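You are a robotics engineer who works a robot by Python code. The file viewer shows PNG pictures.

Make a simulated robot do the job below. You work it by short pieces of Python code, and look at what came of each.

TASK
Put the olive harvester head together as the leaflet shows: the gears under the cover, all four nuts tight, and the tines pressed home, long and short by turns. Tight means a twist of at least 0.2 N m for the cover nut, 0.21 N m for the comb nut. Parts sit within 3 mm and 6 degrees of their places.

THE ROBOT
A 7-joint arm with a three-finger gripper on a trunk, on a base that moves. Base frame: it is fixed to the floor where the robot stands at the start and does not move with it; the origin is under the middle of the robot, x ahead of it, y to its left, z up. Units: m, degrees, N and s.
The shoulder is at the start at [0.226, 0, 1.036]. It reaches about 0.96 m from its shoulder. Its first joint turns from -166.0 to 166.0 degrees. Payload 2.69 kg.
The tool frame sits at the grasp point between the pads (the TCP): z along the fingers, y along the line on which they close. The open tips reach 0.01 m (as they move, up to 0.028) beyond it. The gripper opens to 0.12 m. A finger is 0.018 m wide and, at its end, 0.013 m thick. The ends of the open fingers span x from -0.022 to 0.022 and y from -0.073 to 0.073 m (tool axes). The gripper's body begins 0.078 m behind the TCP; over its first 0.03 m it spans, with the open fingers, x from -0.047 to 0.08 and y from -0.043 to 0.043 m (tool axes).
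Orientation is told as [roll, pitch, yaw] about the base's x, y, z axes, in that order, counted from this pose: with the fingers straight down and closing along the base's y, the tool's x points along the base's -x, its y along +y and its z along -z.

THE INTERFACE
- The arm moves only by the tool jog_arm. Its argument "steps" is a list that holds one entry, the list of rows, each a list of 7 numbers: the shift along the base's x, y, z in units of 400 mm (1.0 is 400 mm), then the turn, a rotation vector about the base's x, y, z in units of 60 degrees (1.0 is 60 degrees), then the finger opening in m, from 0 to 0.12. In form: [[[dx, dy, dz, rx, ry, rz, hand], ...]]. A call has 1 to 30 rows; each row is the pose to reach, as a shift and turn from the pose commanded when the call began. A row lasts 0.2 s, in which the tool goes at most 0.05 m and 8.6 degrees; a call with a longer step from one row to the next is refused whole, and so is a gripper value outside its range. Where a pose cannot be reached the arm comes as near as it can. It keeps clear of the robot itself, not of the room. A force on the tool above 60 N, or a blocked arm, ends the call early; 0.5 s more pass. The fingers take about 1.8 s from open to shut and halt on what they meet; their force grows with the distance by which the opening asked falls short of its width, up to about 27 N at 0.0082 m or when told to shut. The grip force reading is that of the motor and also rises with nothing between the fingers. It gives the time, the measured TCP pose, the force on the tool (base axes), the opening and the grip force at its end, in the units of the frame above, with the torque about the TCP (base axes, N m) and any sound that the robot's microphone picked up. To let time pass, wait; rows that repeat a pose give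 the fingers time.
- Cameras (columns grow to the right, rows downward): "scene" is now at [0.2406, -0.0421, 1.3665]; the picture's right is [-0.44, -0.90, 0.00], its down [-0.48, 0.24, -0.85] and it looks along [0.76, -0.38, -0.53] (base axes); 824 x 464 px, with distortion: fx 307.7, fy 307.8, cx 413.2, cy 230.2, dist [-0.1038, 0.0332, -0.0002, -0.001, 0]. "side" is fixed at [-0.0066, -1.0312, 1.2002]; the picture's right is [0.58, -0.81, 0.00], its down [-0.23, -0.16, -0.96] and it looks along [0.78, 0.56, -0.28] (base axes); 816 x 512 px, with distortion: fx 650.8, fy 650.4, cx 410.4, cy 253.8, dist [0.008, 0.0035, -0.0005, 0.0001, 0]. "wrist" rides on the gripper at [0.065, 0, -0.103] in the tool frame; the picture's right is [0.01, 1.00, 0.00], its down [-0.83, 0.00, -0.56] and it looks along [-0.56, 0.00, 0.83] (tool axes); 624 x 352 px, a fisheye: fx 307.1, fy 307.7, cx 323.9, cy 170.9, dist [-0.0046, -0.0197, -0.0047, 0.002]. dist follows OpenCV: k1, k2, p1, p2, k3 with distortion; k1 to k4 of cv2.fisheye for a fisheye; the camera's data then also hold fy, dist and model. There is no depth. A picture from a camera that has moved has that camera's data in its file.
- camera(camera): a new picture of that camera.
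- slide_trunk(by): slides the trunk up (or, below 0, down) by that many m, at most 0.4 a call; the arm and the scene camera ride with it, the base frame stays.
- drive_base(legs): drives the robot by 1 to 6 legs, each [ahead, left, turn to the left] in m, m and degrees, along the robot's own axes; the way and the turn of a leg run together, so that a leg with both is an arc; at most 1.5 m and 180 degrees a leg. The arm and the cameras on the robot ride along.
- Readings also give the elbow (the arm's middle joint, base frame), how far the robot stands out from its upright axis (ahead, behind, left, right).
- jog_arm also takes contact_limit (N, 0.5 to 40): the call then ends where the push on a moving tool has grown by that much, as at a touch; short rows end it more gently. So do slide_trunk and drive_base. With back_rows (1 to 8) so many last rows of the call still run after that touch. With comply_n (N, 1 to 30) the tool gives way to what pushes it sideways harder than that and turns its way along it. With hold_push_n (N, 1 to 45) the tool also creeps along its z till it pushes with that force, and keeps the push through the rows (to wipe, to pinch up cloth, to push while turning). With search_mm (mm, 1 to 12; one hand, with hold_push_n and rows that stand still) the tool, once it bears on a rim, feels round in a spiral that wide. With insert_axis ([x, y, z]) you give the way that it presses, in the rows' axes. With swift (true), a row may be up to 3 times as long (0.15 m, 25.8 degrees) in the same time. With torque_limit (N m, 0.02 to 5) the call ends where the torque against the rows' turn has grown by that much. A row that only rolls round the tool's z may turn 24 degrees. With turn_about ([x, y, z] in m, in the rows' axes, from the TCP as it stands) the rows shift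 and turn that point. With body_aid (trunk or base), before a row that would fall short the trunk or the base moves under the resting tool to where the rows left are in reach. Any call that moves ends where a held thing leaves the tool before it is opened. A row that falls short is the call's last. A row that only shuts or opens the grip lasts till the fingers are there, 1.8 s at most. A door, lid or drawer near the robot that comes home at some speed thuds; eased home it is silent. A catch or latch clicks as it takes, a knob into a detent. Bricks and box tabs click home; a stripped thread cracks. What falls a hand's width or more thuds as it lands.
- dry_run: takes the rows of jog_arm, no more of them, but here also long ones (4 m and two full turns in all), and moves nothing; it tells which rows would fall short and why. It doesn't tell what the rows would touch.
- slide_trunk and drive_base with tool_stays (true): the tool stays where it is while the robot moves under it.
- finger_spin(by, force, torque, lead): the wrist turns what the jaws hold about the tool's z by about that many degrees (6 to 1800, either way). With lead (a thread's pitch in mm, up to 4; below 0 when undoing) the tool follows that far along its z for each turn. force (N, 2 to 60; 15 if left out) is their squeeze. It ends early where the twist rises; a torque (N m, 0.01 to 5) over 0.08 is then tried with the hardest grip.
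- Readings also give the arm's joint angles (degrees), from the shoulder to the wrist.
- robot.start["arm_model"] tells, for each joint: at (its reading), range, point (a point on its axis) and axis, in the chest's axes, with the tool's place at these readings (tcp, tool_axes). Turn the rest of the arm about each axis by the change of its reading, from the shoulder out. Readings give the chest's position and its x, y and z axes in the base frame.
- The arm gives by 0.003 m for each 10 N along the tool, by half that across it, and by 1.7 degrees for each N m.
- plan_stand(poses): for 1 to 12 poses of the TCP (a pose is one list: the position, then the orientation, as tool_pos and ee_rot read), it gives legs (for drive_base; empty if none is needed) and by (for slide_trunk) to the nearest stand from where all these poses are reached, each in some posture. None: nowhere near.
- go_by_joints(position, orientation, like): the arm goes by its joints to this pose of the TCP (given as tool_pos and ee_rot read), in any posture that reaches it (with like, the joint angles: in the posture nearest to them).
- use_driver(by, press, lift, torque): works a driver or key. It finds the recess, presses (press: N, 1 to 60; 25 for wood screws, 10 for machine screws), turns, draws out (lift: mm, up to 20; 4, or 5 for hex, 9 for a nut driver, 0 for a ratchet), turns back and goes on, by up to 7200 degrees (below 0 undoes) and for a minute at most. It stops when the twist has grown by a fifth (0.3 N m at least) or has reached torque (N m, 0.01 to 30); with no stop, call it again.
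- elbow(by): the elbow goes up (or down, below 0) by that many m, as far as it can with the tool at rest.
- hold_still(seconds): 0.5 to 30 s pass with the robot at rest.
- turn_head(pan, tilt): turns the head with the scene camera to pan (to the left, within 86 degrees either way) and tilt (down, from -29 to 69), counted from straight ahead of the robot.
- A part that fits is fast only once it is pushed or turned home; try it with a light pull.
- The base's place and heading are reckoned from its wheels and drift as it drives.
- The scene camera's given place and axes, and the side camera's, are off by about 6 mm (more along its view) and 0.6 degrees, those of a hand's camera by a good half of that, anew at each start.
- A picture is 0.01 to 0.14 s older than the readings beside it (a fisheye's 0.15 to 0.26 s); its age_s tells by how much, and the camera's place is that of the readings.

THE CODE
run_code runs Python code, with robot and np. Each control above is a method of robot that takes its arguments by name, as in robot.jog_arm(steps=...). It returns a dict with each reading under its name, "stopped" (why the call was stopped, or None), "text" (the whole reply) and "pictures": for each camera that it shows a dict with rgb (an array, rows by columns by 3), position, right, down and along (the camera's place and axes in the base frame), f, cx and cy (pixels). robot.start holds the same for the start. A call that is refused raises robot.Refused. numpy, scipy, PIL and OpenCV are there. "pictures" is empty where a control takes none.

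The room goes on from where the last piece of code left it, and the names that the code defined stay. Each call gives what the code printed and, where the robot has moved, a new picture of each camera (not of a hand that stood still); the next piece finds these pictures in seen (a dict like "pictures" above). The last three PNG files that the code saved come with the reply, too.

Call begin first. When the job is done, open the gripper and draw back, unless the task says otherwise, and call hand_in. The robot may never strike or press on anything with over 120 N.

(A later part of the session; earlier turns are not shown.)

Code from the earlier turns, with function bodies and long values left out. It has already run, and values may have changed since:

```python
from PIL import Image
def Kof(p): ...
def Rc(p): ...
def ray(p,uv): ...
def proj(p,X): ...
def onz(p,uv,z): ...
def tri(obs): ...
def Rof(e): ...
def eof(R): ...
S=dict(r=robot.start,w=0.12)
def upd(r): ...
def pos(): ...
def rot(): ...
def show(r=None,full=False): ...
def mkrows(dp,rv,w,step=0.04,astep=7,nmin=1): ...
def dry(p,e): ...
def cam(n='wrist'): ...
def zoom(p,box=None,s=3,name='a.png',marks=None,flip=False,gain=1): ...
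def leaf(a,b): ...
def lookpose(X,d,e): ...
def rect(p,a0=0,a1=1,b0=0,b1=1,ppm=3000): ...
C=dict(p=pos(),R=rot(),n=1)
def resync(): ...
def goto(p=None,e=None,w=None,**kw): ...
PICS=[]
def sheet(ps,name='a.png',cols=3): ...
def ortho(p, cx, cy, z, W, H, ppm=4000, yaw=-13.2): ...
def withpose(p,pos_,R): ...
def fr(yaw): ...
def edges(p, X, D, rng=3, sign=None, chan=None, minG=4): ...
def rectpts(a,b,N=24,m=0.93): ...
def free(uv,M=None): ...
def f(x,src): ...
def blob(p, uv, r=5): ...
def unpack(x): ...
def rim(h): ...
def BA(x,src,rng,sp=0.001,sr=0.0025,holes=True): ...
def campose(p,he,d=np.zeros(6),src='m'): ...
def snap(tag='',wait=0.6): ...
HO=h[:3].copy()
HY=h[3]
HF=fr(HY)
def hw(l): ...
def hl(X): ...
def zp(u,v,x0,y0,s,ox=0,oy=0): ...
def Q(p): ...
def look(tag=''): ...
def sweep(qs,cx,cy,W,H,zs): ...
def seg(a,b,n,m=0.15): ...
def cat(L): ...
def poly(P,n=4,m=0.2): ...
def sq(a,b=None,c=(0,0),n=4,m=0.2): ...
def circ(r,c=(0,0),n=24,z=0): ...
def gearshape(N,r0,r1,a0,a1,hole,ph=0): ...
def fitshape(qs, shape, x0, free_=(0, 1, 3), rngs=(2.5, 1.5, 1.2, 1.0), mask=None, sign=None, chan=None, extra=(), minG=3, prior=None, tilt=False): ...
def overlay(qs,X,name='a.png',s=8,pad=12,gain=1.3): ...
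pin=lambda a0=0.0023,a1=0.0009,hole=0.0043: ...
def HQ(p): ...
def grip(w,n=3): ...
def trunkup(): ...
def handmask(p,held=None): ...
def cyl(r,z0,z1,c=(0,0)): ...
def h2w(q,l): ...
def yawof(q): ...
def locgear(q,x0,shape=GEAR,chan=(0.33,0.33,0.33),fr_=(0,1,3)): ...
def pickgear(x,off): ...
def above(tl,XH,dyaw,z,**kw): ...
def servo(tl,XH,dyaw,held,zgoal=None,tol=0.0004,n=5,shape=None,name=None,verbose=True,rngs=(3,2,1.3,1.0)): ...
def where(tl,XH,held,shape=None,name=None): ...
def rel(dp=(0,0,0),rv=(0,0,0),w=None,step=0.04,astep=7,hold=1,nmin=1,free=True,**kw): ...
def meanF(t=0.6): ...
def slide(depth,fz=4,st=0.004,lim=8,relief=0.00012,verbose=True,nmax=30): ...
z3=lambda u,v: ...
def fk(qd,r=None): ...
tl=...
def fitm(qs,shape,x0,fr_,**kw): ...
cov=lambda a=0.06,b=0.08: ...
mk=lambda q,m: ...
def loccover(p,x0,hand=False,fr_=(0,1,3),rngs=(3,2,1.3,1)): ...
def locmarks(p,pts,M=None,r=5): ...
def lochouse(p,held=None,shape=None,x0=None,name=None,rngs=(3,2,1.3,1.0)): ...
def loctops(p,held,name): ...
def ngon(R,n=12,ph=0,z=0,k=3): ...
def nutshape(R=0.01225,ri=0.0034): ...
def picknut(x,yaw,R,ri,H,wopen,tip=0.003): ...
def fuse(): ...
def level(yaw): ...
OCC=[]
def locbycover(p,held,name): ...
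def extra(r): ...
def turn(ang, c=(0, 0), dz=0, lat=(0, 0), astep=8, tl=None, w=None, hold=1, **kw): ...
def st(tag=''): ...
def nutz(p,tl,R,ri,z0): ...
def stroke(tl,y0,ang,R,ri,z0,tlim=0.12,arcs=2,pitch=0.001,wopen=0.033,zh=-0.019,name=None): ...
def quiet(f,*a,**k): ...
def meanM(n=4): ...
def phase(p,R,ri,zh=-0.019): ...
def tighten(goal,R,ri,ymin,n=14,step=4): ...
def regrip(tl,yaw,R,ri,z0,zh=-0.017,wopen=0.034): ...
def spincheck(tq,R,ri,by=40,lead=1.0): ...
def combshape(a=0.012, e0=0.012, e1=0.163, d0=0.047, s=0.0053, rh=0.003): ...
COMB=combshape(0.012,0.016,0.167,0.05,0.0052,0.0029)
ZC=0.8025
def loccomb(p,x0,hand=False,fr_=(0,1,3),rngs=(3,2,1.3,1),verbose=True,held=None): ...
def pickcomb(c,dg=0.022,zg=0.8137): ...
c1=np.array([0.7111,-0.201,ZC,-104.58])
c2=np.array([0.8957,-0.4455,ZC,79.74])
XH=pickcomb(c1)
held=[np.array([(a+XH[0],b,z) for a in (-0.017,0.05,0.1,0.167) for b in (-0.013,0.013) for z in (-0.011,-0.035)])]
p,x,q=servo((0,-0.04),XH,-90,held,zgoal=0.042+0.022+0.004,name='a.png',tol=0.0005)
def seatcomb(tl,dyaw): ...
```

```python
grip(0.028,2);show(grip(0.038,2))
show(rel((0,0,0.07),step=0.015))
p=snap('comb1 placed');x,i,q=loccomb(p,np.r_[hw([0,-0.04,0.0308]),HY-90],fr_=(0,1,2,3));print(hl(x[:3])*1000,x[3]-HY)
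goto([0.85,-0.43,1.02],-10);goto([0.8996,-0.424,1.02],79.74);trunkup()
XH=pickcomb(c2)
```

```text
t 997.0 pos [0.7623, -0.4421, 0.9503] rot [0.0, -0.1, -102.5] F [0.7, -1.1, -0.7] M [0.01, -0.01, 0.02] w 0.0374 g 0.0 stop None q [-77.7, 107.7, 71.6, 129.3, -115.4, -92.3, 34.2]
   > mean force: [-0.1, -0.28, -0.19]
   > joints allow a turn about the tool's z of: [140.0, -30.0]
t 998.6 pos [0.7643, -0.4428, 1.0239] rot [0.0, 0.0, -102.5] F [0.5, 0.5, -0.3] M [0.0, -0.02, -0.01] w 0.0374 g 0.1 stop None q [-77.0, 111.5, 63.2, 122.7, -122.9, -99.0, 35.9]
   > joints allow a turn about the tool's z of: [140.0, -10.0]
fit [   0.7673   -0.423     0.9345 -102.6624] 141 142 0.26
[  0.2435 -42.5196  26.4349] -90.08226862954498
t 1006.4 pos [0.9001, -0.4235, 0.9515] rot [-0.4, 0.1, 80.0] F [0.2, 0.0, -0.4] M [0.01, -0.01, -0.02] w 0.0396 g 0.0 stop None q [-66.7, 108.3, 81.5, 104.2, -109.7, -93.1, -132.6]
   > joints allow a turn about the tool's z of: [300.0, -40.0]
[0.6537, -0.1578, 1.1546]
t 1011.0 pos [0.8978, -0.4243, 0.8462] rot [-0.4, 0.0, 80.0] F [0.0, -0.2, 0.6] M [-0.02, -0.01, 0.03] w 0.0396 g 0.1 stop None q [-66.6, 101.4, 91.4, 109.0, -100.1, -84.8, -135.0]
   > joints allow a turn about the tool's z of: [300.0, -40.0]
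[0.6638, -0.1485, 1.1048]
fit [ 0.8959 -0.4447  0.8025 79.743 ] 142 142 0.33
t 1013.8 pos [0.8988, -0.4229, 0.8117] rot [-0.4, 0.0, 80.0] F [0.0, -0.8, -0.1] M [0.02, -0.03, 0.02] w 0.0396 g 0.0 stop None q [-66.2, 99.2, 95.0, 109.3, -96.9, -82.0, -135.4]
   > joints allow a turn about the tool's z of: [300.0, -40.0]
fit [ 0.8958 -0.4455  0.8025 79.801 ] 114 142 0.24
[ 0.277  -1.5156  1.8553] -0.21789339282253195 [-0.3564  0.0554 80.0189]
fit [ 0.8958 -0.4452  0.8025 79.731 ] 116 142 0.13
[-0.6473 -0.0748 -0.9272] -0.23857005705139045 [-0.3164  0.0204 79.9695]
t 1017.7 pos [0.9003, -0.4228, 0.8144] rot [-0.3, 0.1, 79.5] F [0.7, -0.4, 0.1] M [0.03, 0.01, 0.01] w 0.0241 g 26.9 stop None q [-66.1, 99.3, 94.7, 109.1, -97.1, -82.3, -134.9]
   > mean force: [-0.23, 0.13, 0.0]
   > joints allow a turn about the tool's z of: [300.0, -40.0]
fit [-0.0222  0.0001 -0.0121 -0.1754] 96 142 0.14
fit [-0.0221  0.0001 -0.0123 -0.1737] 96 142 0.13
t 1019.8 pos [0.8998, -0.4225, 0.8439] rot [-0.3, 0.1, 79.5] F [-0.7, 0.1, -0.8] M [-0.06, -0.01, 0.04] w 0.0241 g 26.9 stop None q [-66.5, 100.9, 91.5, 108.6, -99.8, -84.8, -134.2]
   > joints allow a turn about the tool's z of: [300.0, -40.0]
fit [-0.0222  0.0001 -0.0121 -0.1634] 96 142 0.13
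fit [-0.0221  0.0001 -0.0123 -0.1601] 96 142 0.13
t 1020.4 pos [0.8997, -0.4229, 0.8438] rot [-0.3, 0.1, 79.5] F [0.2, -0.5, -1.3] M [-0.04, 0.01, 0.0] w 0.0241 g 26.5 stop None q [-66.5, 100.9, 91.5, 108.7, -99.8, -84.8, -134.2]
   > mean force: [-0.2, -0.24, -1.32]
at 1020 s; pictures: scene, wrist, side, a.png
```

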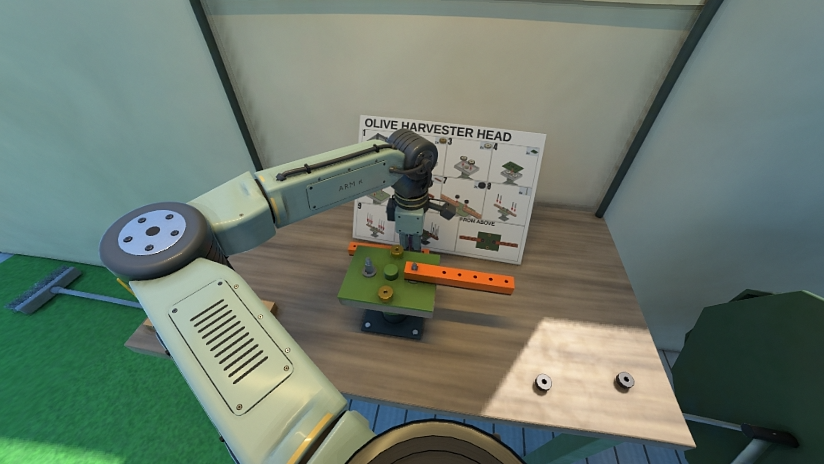

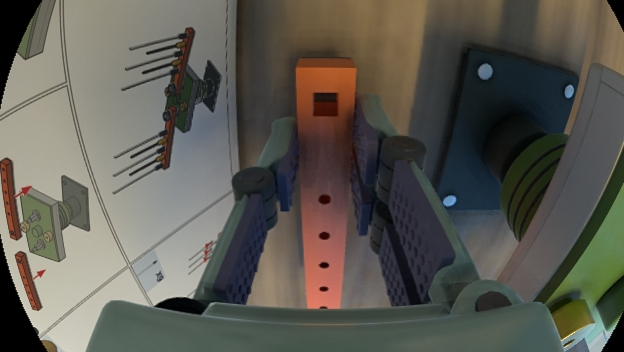

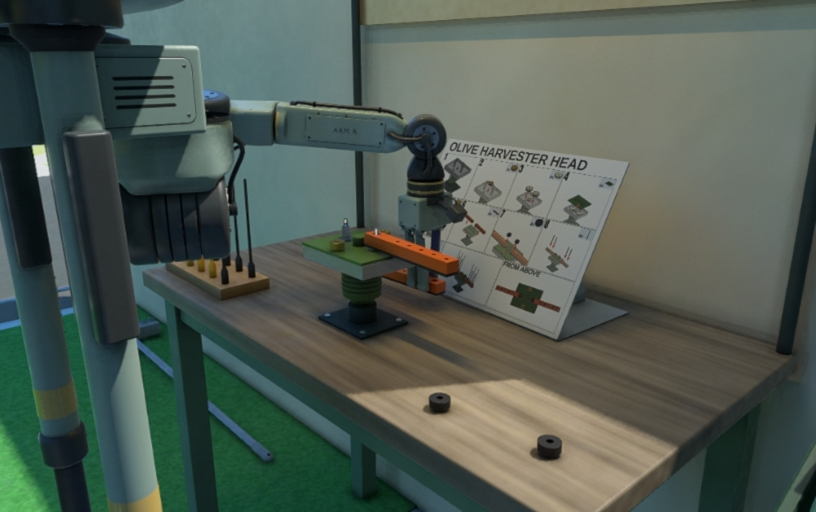

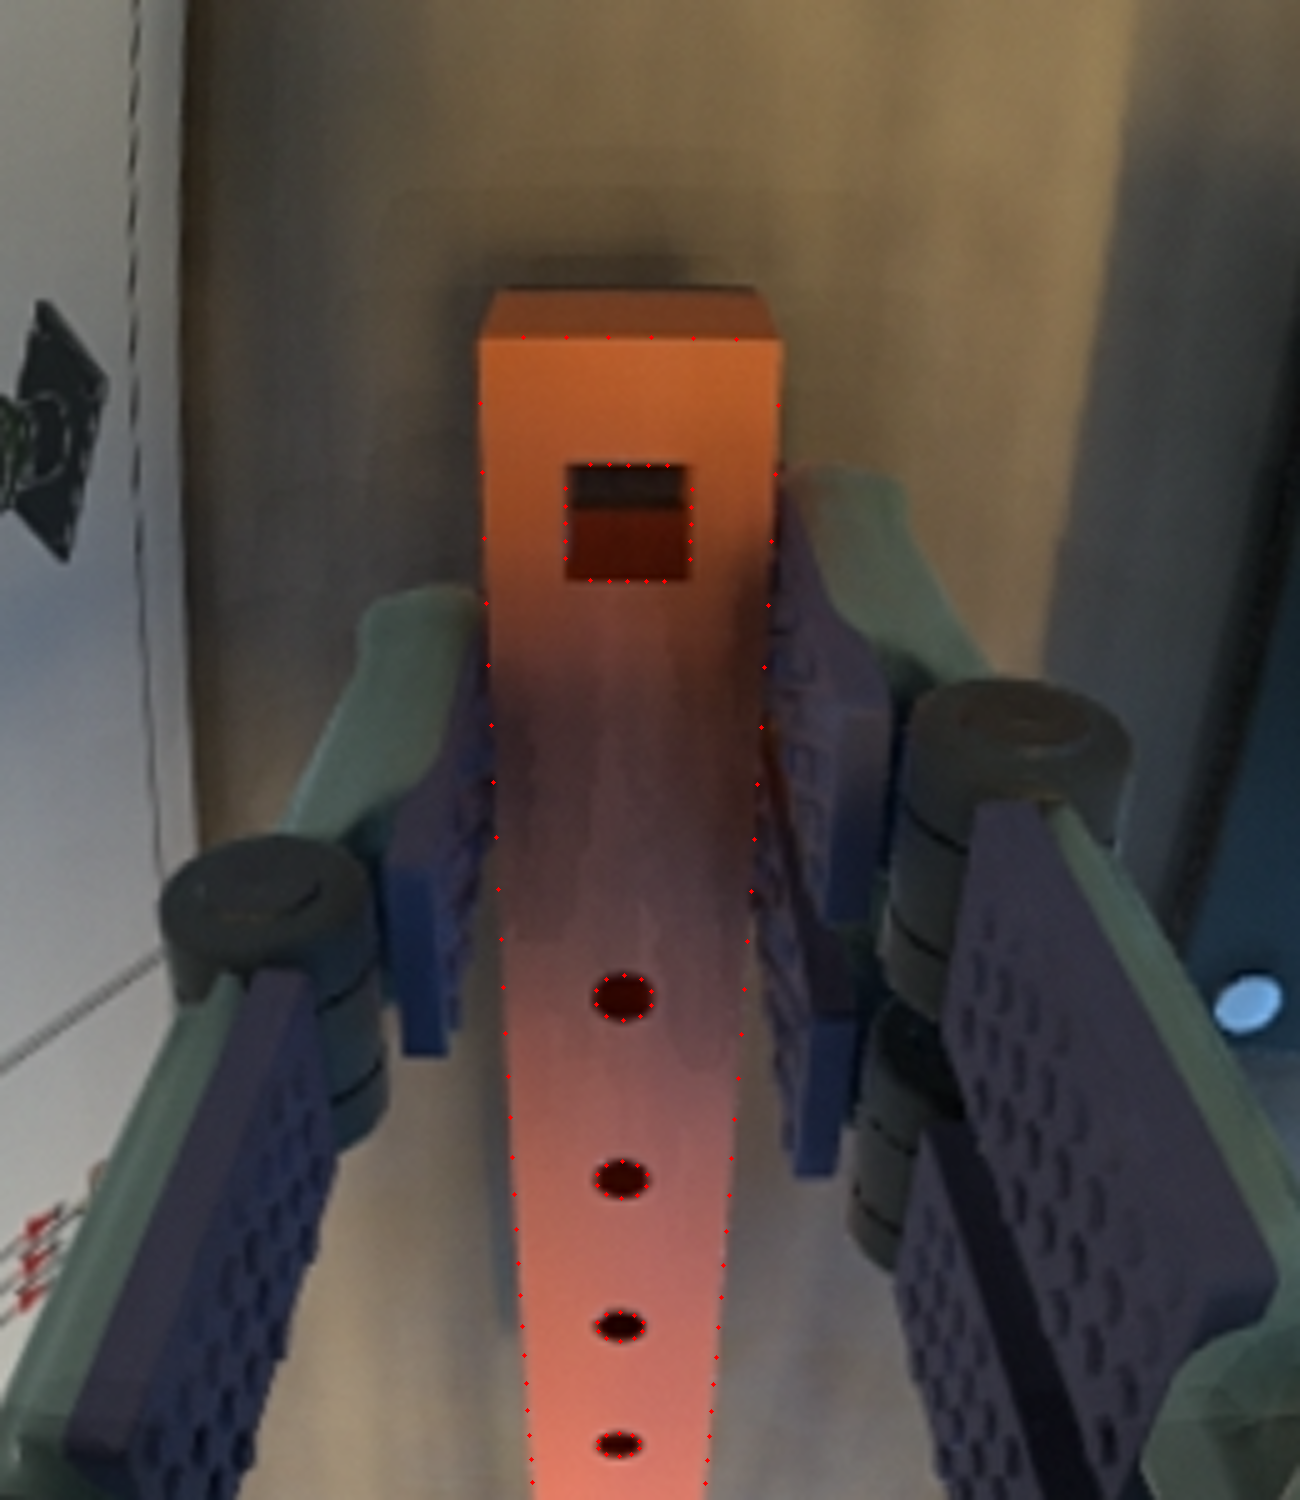

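```python
show(goto([C['p'][0],C['p'][1],1.015],step=0.02));trunkup()
show(above((0,0.04),XH,90,1.015,step=0.025))
held=[np.array([(a+XH[0],b,z) for a in (-0.017,0.05,0.1,0.167) for b in (-0.013,0.013) for z in (-0.011,-0.035)])]
def boxh(t0,t1): return np.array([(a,t,z) for a in (-0.013,0.013) for t in np.linspace(t0,t1,4) for z in (0.004,0.032)])@HF.T+HO
OCC.append(boxh(-0.023,-0.1))
p,x,q=servo((0,0.04),XH,90,held,zgoal=0.042+0.022+0.004,name='a.png',tol=0.0005);show();print(eof(q['R']))
loccomb(p,XH,True,(0,1,2,3))
seatcomb((0,0.04),90)
```

```text
t 1022.6 pos [0.8994, -0.4269, 1.0165] rot [-0.3, 0.2, 79.5] F [-0.8, 0.7, -0.5] M [-0.06, 0.03, 0.02] w 0.0241 g 26.6 stop None q [-65.9, 112.6, 76.5, 99.0, -114.7, -98.4, -130.4]
   > joints allow a turn about the tool's z of: [300.0, -40.0]
t 1024.6 pos [0.792, -0.3209, 1.0165] rot [0.2, -0.3, 77.8] F [0.9, -0.7, -1.0] M [-0.02, 0.02, 0.02] w 0.0241 g 26.4 stop None q [-90.7, 108.4, 66.0, 117.3, -117.7, -101.7, -124.2]
   > joints allow a turn about the tool's z of: [300.0, -20.0]
0 err [ -2.08   0.39 -27.56] -0.65 house [0.2 0.4 0.1] 43 0.22
1 err [ 0.86 -0.73  0.03] 0.4 house [-0.1  0.3  0. ] 32 0.13
2 err [ 0.78 -0.78 -0.08] 0.41 house [-0.2  0.3 -0.1] 33 0.16
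3 err [-0.47 -0.52  0.22] 0.03 house [-0.3 -1.5  0.3] 30 0.16
4 err [ 0.62 -0.51  0.37] -0.09 house [0.3 0.  0.2] 32 0.15
t 1030.0 pos [0.7899, -0.3213, 0.9886] rot [0.1, 0.0, 77.7] F [-0.8, -0.2, -1.1] M [-0.03, -0.02, 0.0] w 0.0241 g 26.6 stop None q [-91.2, 106.0, 68.5, 120.2, -115.1, -99.7, -125.0]
   > mean force: [-0.06, 0.2, -0.89]
[ 0.1494 -0.0752 77.6996]
fit [-0.0221  0.0001 -0.0124 -0.1621] 96 142 0.14
t 1032.1 pos [0.7889, -0.3222, 0.9749] rot [0.1, 0.0, 77.7] F [0.6, 0.4, -1.3] M [-0.05, 0.05, -0.01] w 0.0241 g 26.9 stop None q [-91.4, 106.0, 69.9, 121.1, -114.4, -98.3, -125.1]
   > joints allow a turn about the tool's z of: [300.0, -40.0]
0 err [  0.29   0.64 -55.52] -0.15 house [-0.1 -0.5  0.2] 26 0.08
1 err [  0.21  -0.01 -56.18] -0.3 house [-1.1 -0.1 -0.1] 27 0.05
z 0.9737 F [ 0.29  0.52 -1.31] M [-0.01, 0.02, -0.02]  []
z 0.9686 F [ 0.38 -0.58 -1.1 ] M [-0.06, 0.02, -0.04]  []
z 0.9674 F [-0.42 -0.41 -1.25] M [-0.07, 0.01, -0.01]  []
z 0.9645 F [-2.46  0.11 -0.34] M [-0.09, 0.07, -0.08]  []
z 0.9596 F [ 0.17  0.07 -1.07] M [-0.01, 0.04, 0.02]  []
z 0.9569 F [-0.05 -0.16 -0.79] M [-0.04, 0.02, 0.05]  []
z 0.9555 F [ 0.53  1.71 -0.96] M [0.02, -0.05, -0.04]  []
z 0.952 F [-0.2  -2.88  0.04] M [-0.13, 0.04, -0.03]  []
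z 0.9516 F [-0.61  2.07  5.08] M [-0.11, -0.04, 0.02]  []
held point from target (housing frame, mm) [ 0.15 -0.15 31.38] yaw 90.24 25 0.09
t 1050.6 pos [0.7895, -0.321, 0.9516] rot [0.1, 0.0, 77.8] F [-0.7, 2.2, 4.2] M [-0.1, -0.01, -0.03] w 0.0241 g 26.5 stop None q [-91.5, 103.9, 72.4, 122.9, -111.4, -96.7, -125.6]
   > mean force: [-0.83, 2.06, 4.8]
fit [-0.022   0.0003 -0.0124 -0.2412] 93 142 0.19
at 1051 s; pictures: scene, wrist, side, a.png
```

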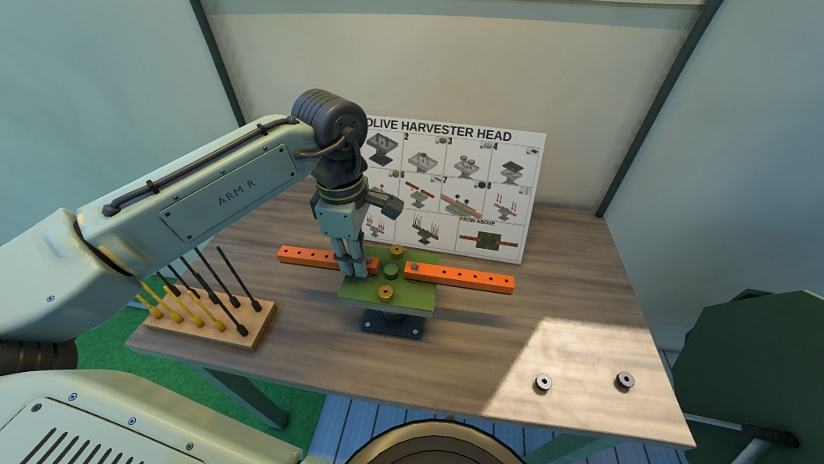

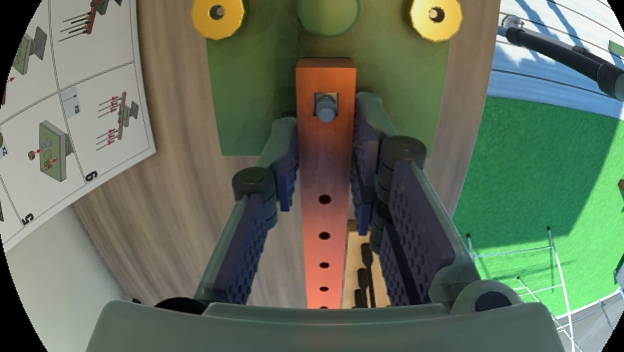

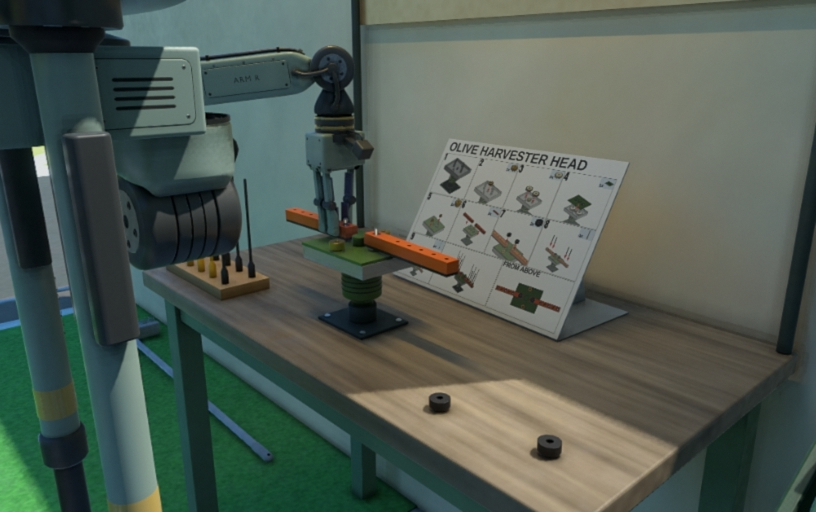

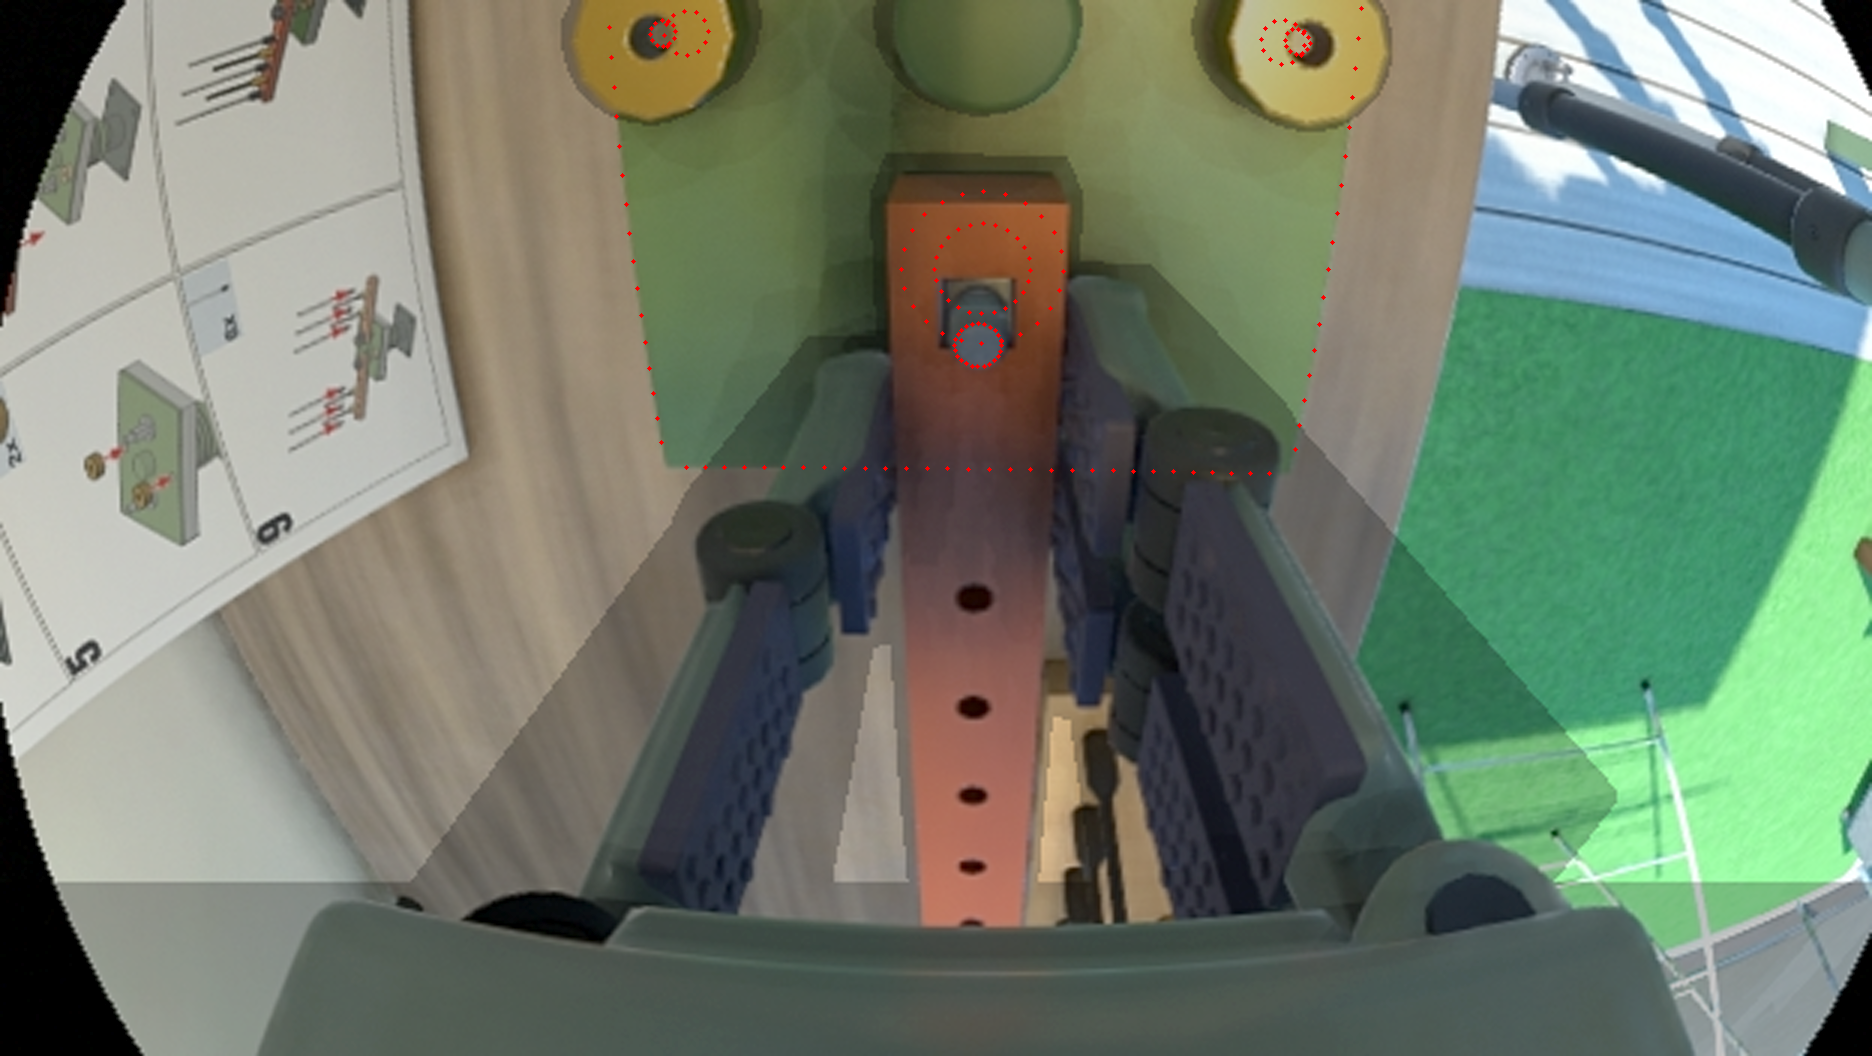

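```python
rel((0,0,0.001),free=False)
grip(0.028,2);show(grip(0.038,2))
show(rel((0,0,0.07),step=0.015))
OCC.append(boxh(0.023,0.1))
goto([0.75,-0.45,1.02],10)
show(goto([0.62,-0.66,1.0],-46,w=0.042));trunkup()
r=upd(robot.elbow(by=0.05));print(r['elbow'])
show(goto([0.60,-0.625,0.87],-46));print(S['r']['elbow'],S['r']['trunk travel left (down, up)'])
qa=look('bnut')
show(goto([0.61,-0.61,0.86],-90));print(S['r']['elbow']);qb=look('bnut')
Image.fromarray(np.hstack([ortho(q,0.612,-0.637,0.7945,0.06,0.06,12000,0)[0] for q in (qa,qb)])).save('a.png')
```

```text
t 1053.1 pos [0.7886, -0.321, 0.9505] rot [0.1, 0.1, 77.8] F [-0.1, -0.4, 0.1] M [0.02, -0.02, 0.01] w 0.0379 g 0.1 stop None q [-91.6, 103.9, 72.5, 123.0, -111.3, -96.6, -125.6]
   > mean force: [-0.11, 0.13, -0.16]
   > joints allow a turn about the tool's z of: [300.0, -50.0]
t 1054.6 pos [0.7904, -0.3223, 1.0219] rot [0.1, 0.0, 77.6] F [0.0, 0.0, -0.6] M [-0.03, -0.02, 0.01] w 0.0379 g 0.1 stop None q [-90.9, 108.7, 65.2, 116.8, -118.5, -102.1, -124.0]
   > joints allow a turn about the tool's z of: [300.0, -10.0]
t 1059.5 pos [0.6201, -0.6592, 1.001] rot [0.3, -0.1, -46.0] F [-0.3, -0.2, 0.6] M [-0.03, -0.02, 0.01] w 0.0418 g 0.1 stop None q [-34.4, 111.9, 63.6, 129.3, -123.4, -95.0, -68.6]
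   > joints allow a turn about the tool's z of: [250.0, -110.0]
[0.7109, -0.3097, 1.2341]
t 1061.7 pos [0.5998, -0.6241, 0.8727] rot [0.0, -0.1, -45.9] F [0.2, -0.7, -0.4] M [0.01, -0.03, 0.0] w 0.0418 g 0.1 stop None q [-37.9, 104.1, 78.9, 144.7, -107.1, -84.8, -74.7]
   > joints allow a turn about the tool's z of: [250.0, -100.0]
[0.7542, -0.2972, 1.1308] [-0.614, -0.001]
t 1064.0 pos [0.6103, -0.6084, 0.8606] rot [-0.3, -0.2, -90.1] F [0.1, 0.4, 0.1] M [0.02, 0.0, 0.03] w 0.0418 g 0.0 stop None q [-41.0, 96.9, 78.8, 146.2, -103.3, -90.2, -28.9]
   > joints allow a turn about the tool's z of: [200.0, -150.0]
[0.7551, -0.2763, 1.0863]
at 1065 s; pictures: scene, wrist, side, a.png
```

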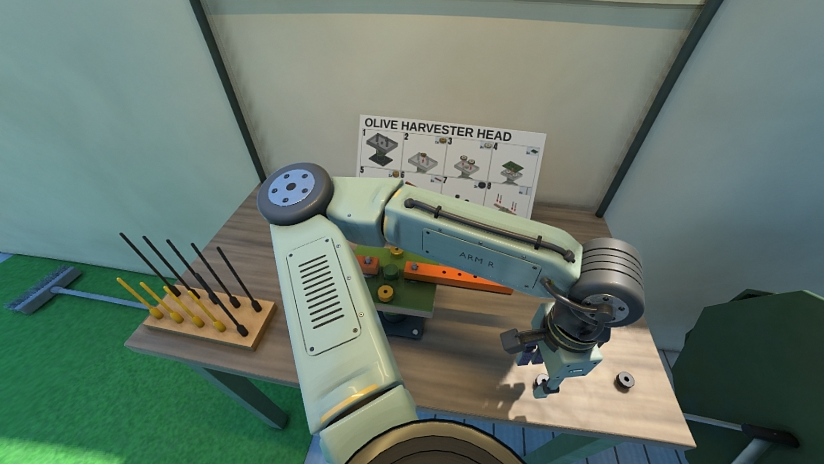

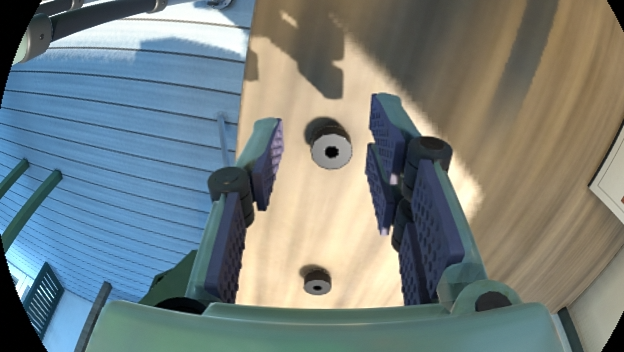

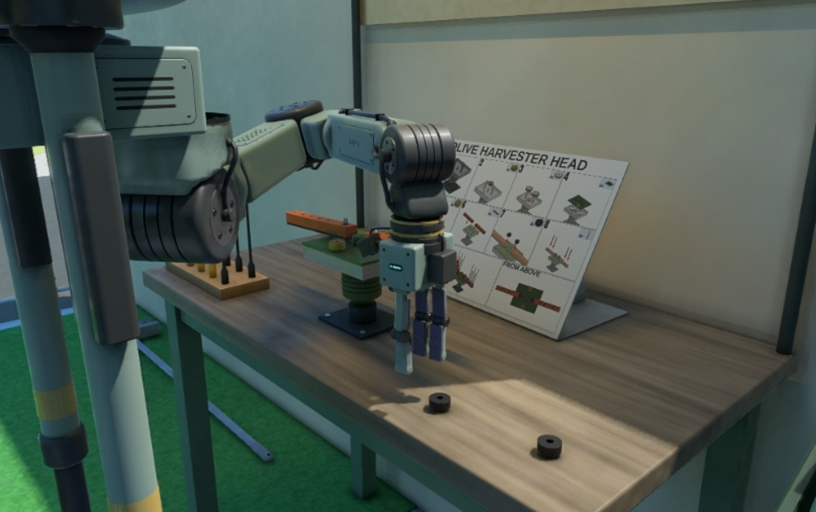

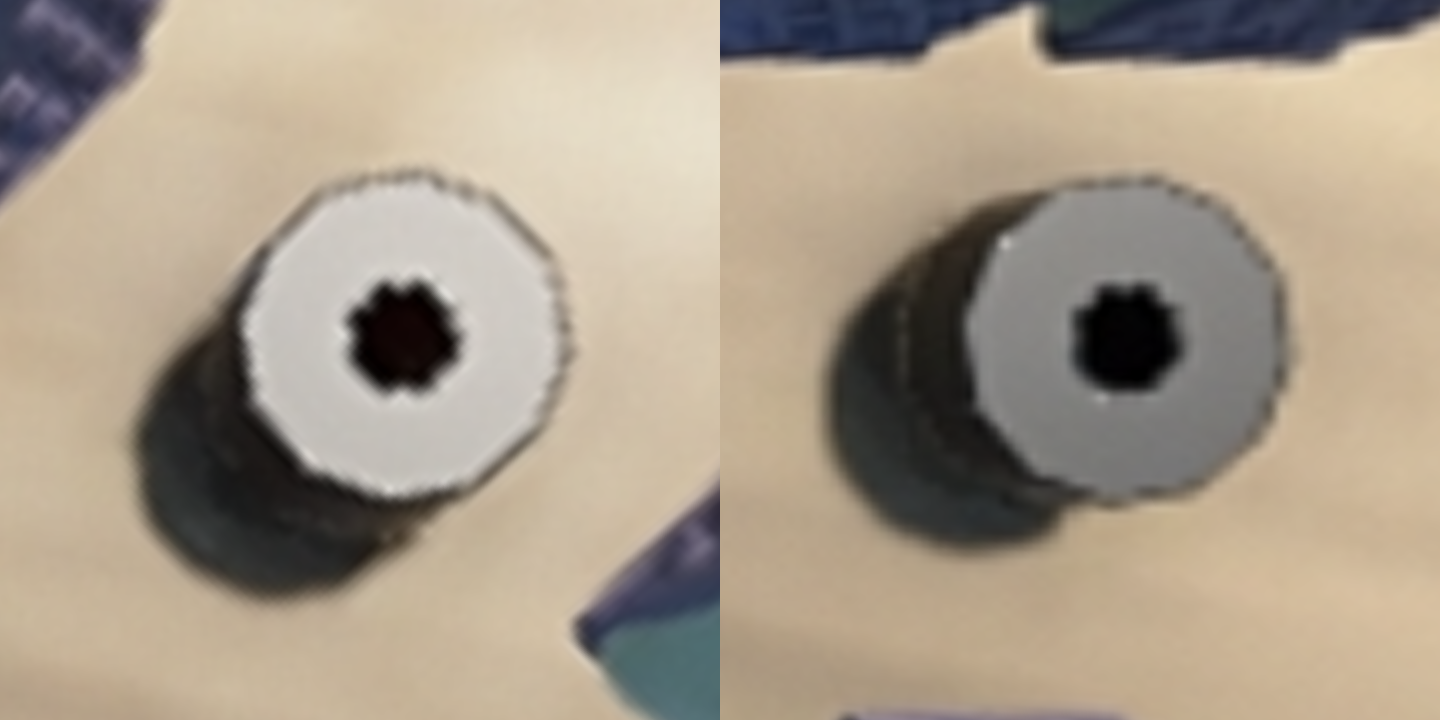

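```python
x,i=fitm([qa,qb],nutshape,[0.613,-0.640,0.7965,-5],(0,1,2,3,4,5),extra=(0.0135,0.0043),rngs=(3,2,1.3,1))
x,i=fitm([qb],nutshape,[0.613,-0.640,0.7965,-5],(0,1,3,4,5),extra=(0.0135,0.0043),rngs=(3,2,1.3,1))
RB,rib=x[4],x[5]
yaw=x[3]+15-90
goto([x[0],x[1],0.86],yaw)
r=upd(robot.elbow(by=0.08));print(r['elbow'])
XH=picknut(x,yaw,RB,rib,0.016,0.04);print(S['r']['elbow']);XH[3]=0
show(goto([0.63,-0.64,1.02],step=0.03));trunkup()
goto([0.72,-0.5,1.02],0)
show(above((0,-0.04),XH,90,1.015))
held=[cyl(0.0145,-0.032,-0.015)]
p,x,q=servo((0,-0.04),XH,None,held,zgoal=0.042+0.016+0.003,name='b.png',tol=0.0004);show();print(eof(q['R']),eof(C['R']))
```

```text
fit [ 0.6137 -0.6407  0.7953 -6.2243  0.0138  0.0045] 104 104 0.29
fit [ 0.6137 -0.64    0.7965 -7.1837  0.0138  0.0044] 52 52 0.26
[0.7406, -0.3078, 1.1782]
fit [ 0.6142 -0.6389  0.7965 -4.7773] 52 52 0.36
fit [ 0.6136 -0.64    0.7965 -5.1381] 51 52 0.32
[-0.0496  0.7966 -0.1598] [  0.0848  -0.0586 -82.0228] [-0.23, 0.06, 0.06]
fit [ 0.6137 -0.64    0.7965 -4.6996] 51 52 0.34
[-0.0578  0.7962 -0.16  ] [  0.0856  -0.0587 -82.024 ] [-0.49, -0.02, -0.15]
fit [ 0.6136 -0.6401  0.7965 -6.2348] 52 52 0.29
[-0.1308  0.7792 -0.1602] [  0.0882  -0.0589 -82.0232] [0.05, 0.05, 0.22]
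fit [ 0.6142 -0.6397  0.7965 -7.1599] 51 52 0.42
[-0.0785  0.0718  0.2023] [  0.1041  -0.0479 -82.0541] [0.18, -0.28, -0.51]
t 1075.4 pos [0.6136, -0.6394, 0.8109] rot [0.1, -0.1, -82.0] F [-0.8, -0.4, -0.4] M [0.02, -0.04, 0.02] w 0.0257 g 27.2 stop None q [-34.1, 106.3, 93.6, 142.8, -97.2, -75.0, -38.4]
   > mean force: [-0.12, 0.2, -0.16]
   > joints allow a turn about the tool's z of: [210.0, -130.0]
fit [-0.      0.0009 -0.0145 82.6265] 52 52 0.35
t 1077.4 pos [0.6151, -0.64, 0.8608] rot [0.1, -0.1, -82.1] F [-0.2, -0.3, 0.0] M [0.02, 0.01, -0.02] w 0.0257 g 27.0 stop None q [-36.5, 109.2, 83.8, 141.8, -106.8, -78.8, -35.7]
   > joints allow a turn about the tool's z of: [210.0, -140.0]
fit [-0.0002  0.001  -0.0145 80.6863] 52 52 0.44
fit [ 0.0012  0.0011 -0.0166 79.4818] 51 52 0.44
[0.7483, -0.3106, 1.1581]
t 1079.6 pos [0.6304, -0.6395, 1.0204] rot [0.1, -0.1, -82.1] F [-0.4, -0.2, 0.1] M [-0.02, 0.0, -0.01] w 0.0257 g 26.9 stop None q [-38.8, 112.5, 60.1, 128.4, -126.1, -97.1, -29.1]
   > joints allow a turn about the tool's z of: [210.0, -150.0]
t 1085.3 pos [0.7694, -0.4207, 1.0153] rot [0.0, -0.1, 77.3] F [-0.9, 0.3, -0.4] M [0.01, 0.0, 0.0] w 0.0257 g 26.9 stop None q [-81.0, 112.1, 64.7, 123.0, -122.2, -97.4, -139.5]
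   > joints allow a turn about the tool's z of: [320.0, -10.0]
0 err [ -0.95  -1.63 -31.65] 0 house [-0.1 -1.5 -0. ] 52 0.14
1 err [-0.9  -0.45 -1.6 ] 0 house [-0.  -0.1  0.6] 52 0.18
2 err [0.2  0.42 0.65] 0 house [ 0.8 -0.7  0.3] 52 0.13
3 err [-0.73  0.56  0.61] 0 house [ 0.2 -0.1  0.5] 52 0.14
4 err [ 0.11 -0.67  0.71] 0 house [ 0.  -0.9  1.4] 52 0.09
t 1091.0 pos [0.7684, -0.4215, 0.9834] rot [0.0, -0.2, 77.2] F [0.5, -0.3, -1.1] M [0.01, 0.03, -0.04] w 0.0257 g 27.0 stop None q [-81.0, 110.0, 68.1, 126.2, -118.9, -94.8, -140.7]
   > mean force: [0.09, 0.1, 0.12]
[-0.0158 -0.2433 77.2057] [-0.0084 -0.0582 77.3482]
at 1091 s; pictures: scene, wrist, side, a.png, b.png
```

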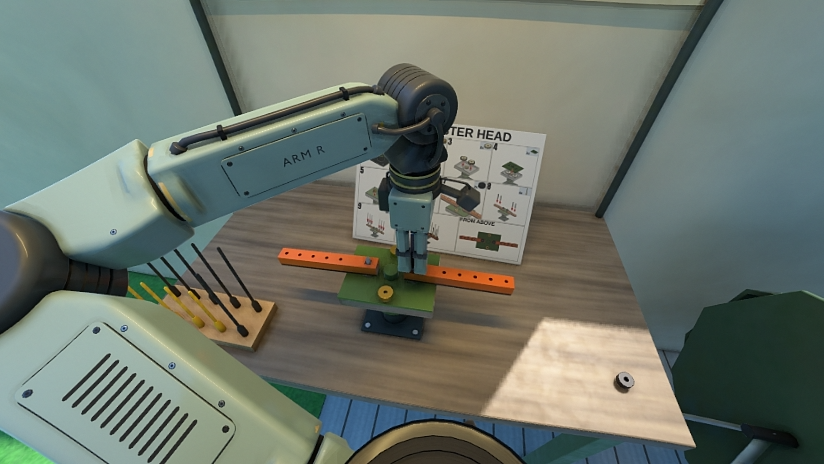

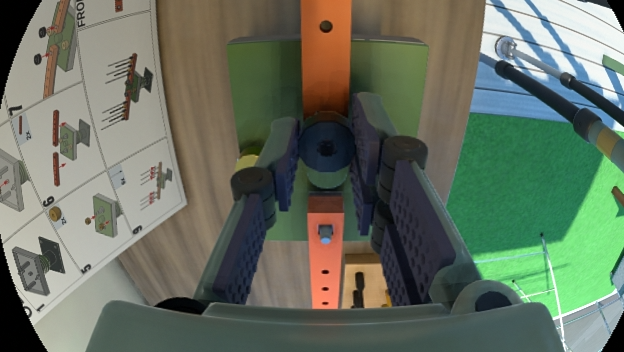

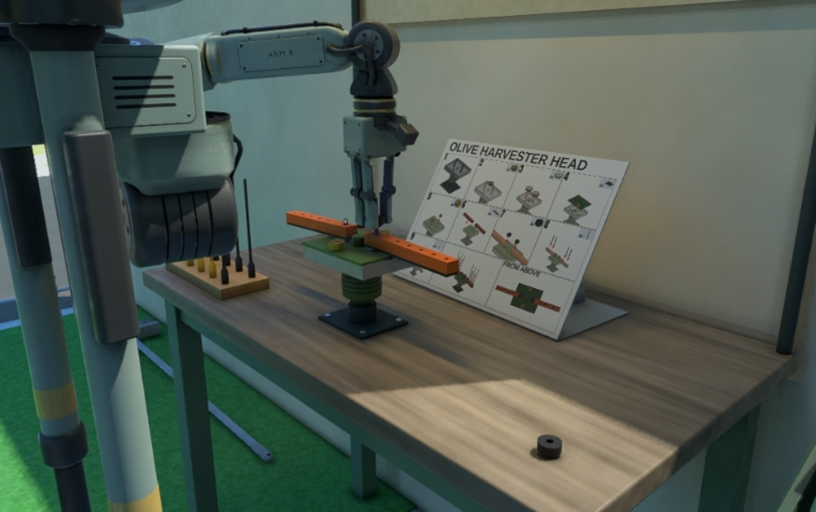

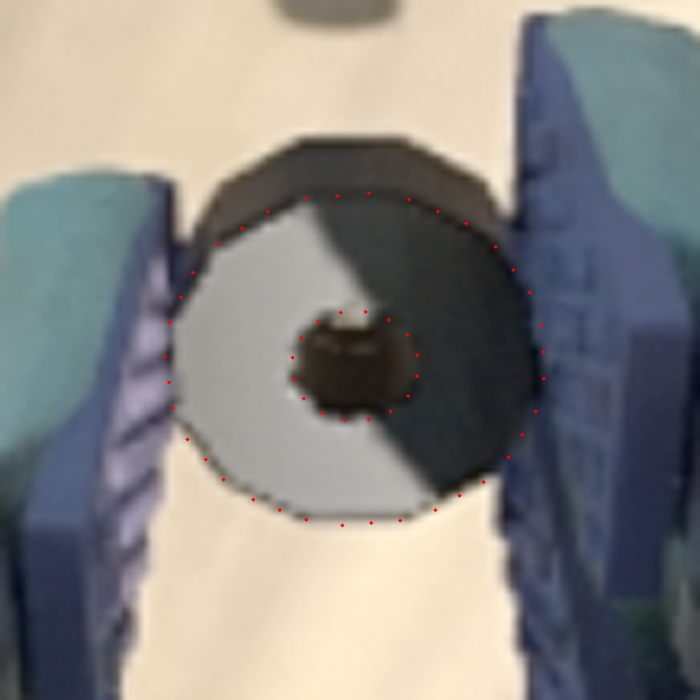

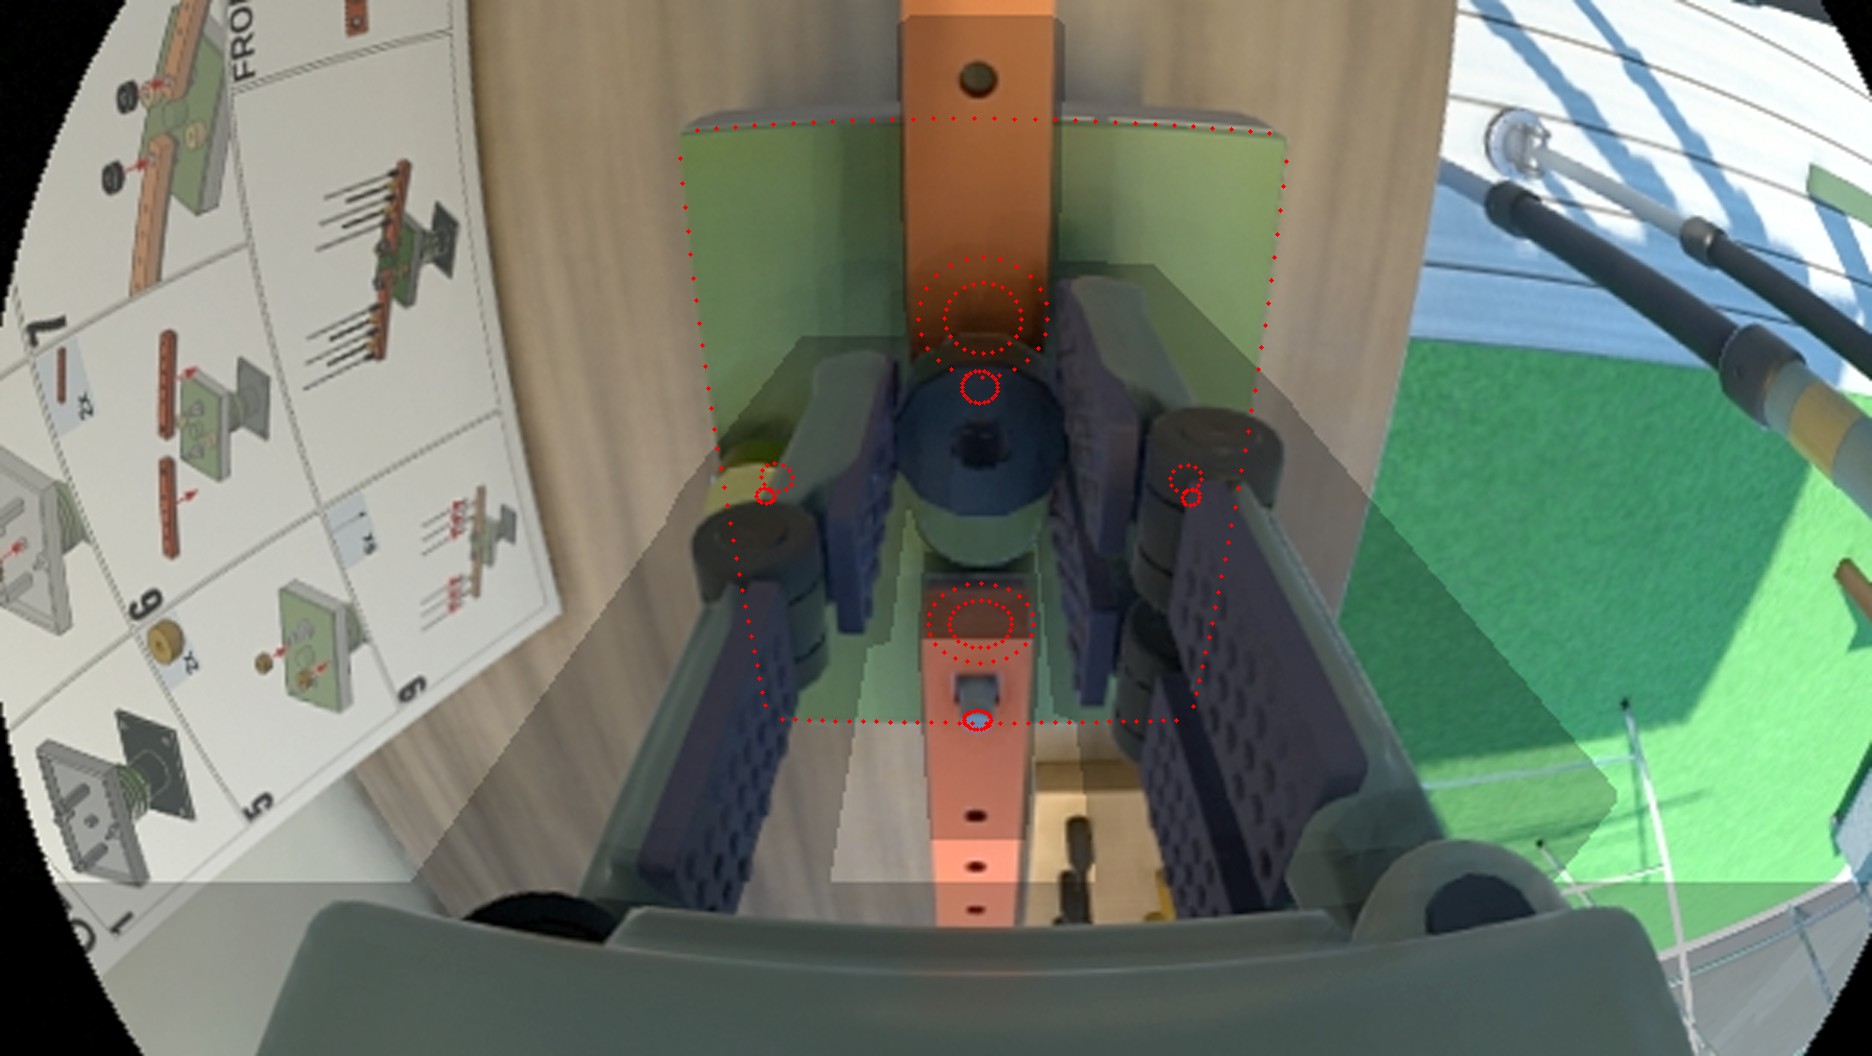

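```python
import inspect
print(pos(), XH, RB, rib, tl)
```

```text
[ 0.7684 -0.4215  0.9834] [-0.0002  0.001  -0.0145  0.    ] 0.01378163017114529 0.004446973190995964 (0, -0.04)
at 1091 s; pictures: none, as the robot has not moved
```

```python
where(tl,XH,held,name='w')
F=slide(0.011,fz=3,st=0.0015,lim=6)
where(tl,XH,held,name='w2')
```

```text
Traceback (most recent call last):
  File "code30", line 16, in where
    p=snap('where');x,i,q=lochouse(p,held,shape,name=name)
                          ~~~~~~~~^^^^^^^^^^^^^^^^^^^^^^^^
  File "code44", line 5, in lochouse
    return MODE['f'](p,held,name)
           ~~~~~~~~~^^^^^^^^^^^^^
  File "code50", line 21, in locbycover
    qq=dict(q);qq['rgb']=(q['rgb']*(1-0.3*M[...,None])).astype(np.uint8);zoom(qq,None,3,name,marks=proj(q,np.r_[i['X'],ST[0]@fr(x[3]).T+x[:3]]),gain=1.3)
                                                                         ~~~~^^^^^^^^^^^^^^^^^^^^^^^^^^^^^^^^^^^^^^^^^^^^^^^^^^^^^^^^^^^^^^^^^^^^^^^^^^^^
  File "code4", line 54, in zoom
    Image.fromarray(c).save(name); return c
    ~~~~~~~~~~~~~~~~~~~~~~~^^^^^^
ValueError: unknown file extension:
at 1092 s; pictures: scene, wrist, side
```

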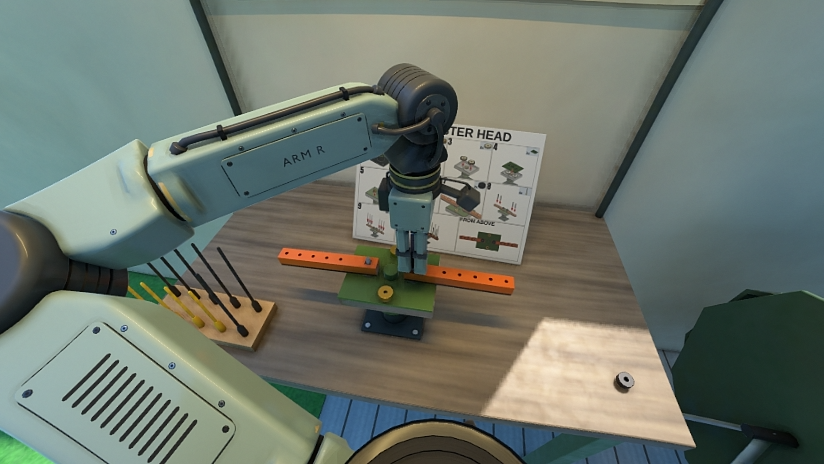

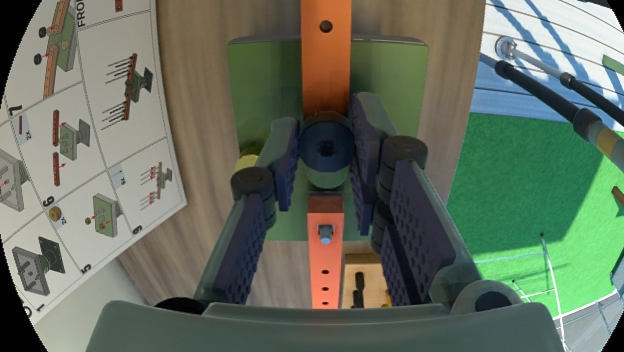

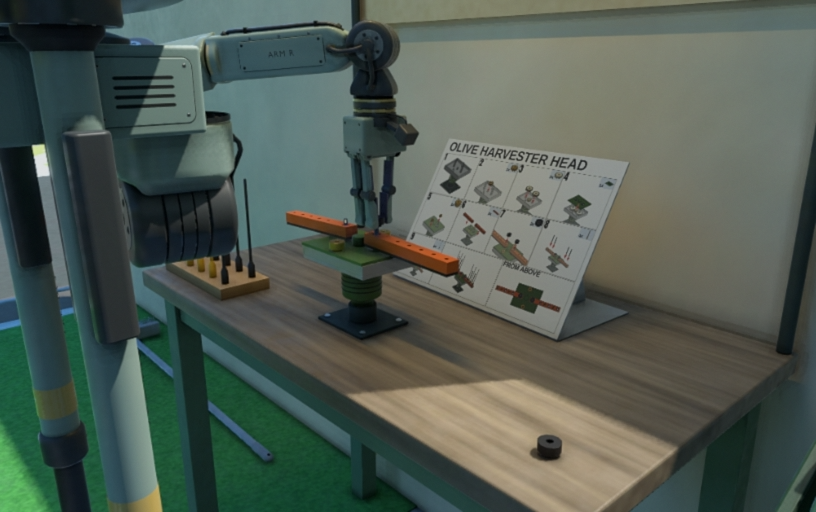

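```python
where(tl,XH,held)
F=slide(0.011,fz=3,st=0.0015,lim=6)
where(tl,XH,held,name='w2.png')
```

```text
held point from target (housing frame, mm) [-0.27  0.64 60.32] yaw 89.86 53 0.09
z 0.982 F [0.01 0.09 0.08] M [-0.02, -0.01, -0.03]  []
z 0.9802 F [ 1.89 -1.32  2.37] M [-0.07, -0.08, 0.01]  []
z 0.9791 F [ 2.84 -3.27  0.41] M [-0.1, -0.06, -0.01]  []
z 0.9784 F [ 1.27 -2.41  0.43] M [-0.08, -0.05, -0.01]  []
z 0.9757 F [-2.92 -0.36  2.39] M [-0.02, 0.09, 0.04]  []
z 0.9757 F [ 3.22 -0.28  5.12] M [0.02, 0.02, -0.02]  []
held point from target (housing frame, mm) [ 0.14 -0.35 52.78] yaw 89.81 52 0.17
at 1103 s; pictures: scene, wrist, side, w2.png
```

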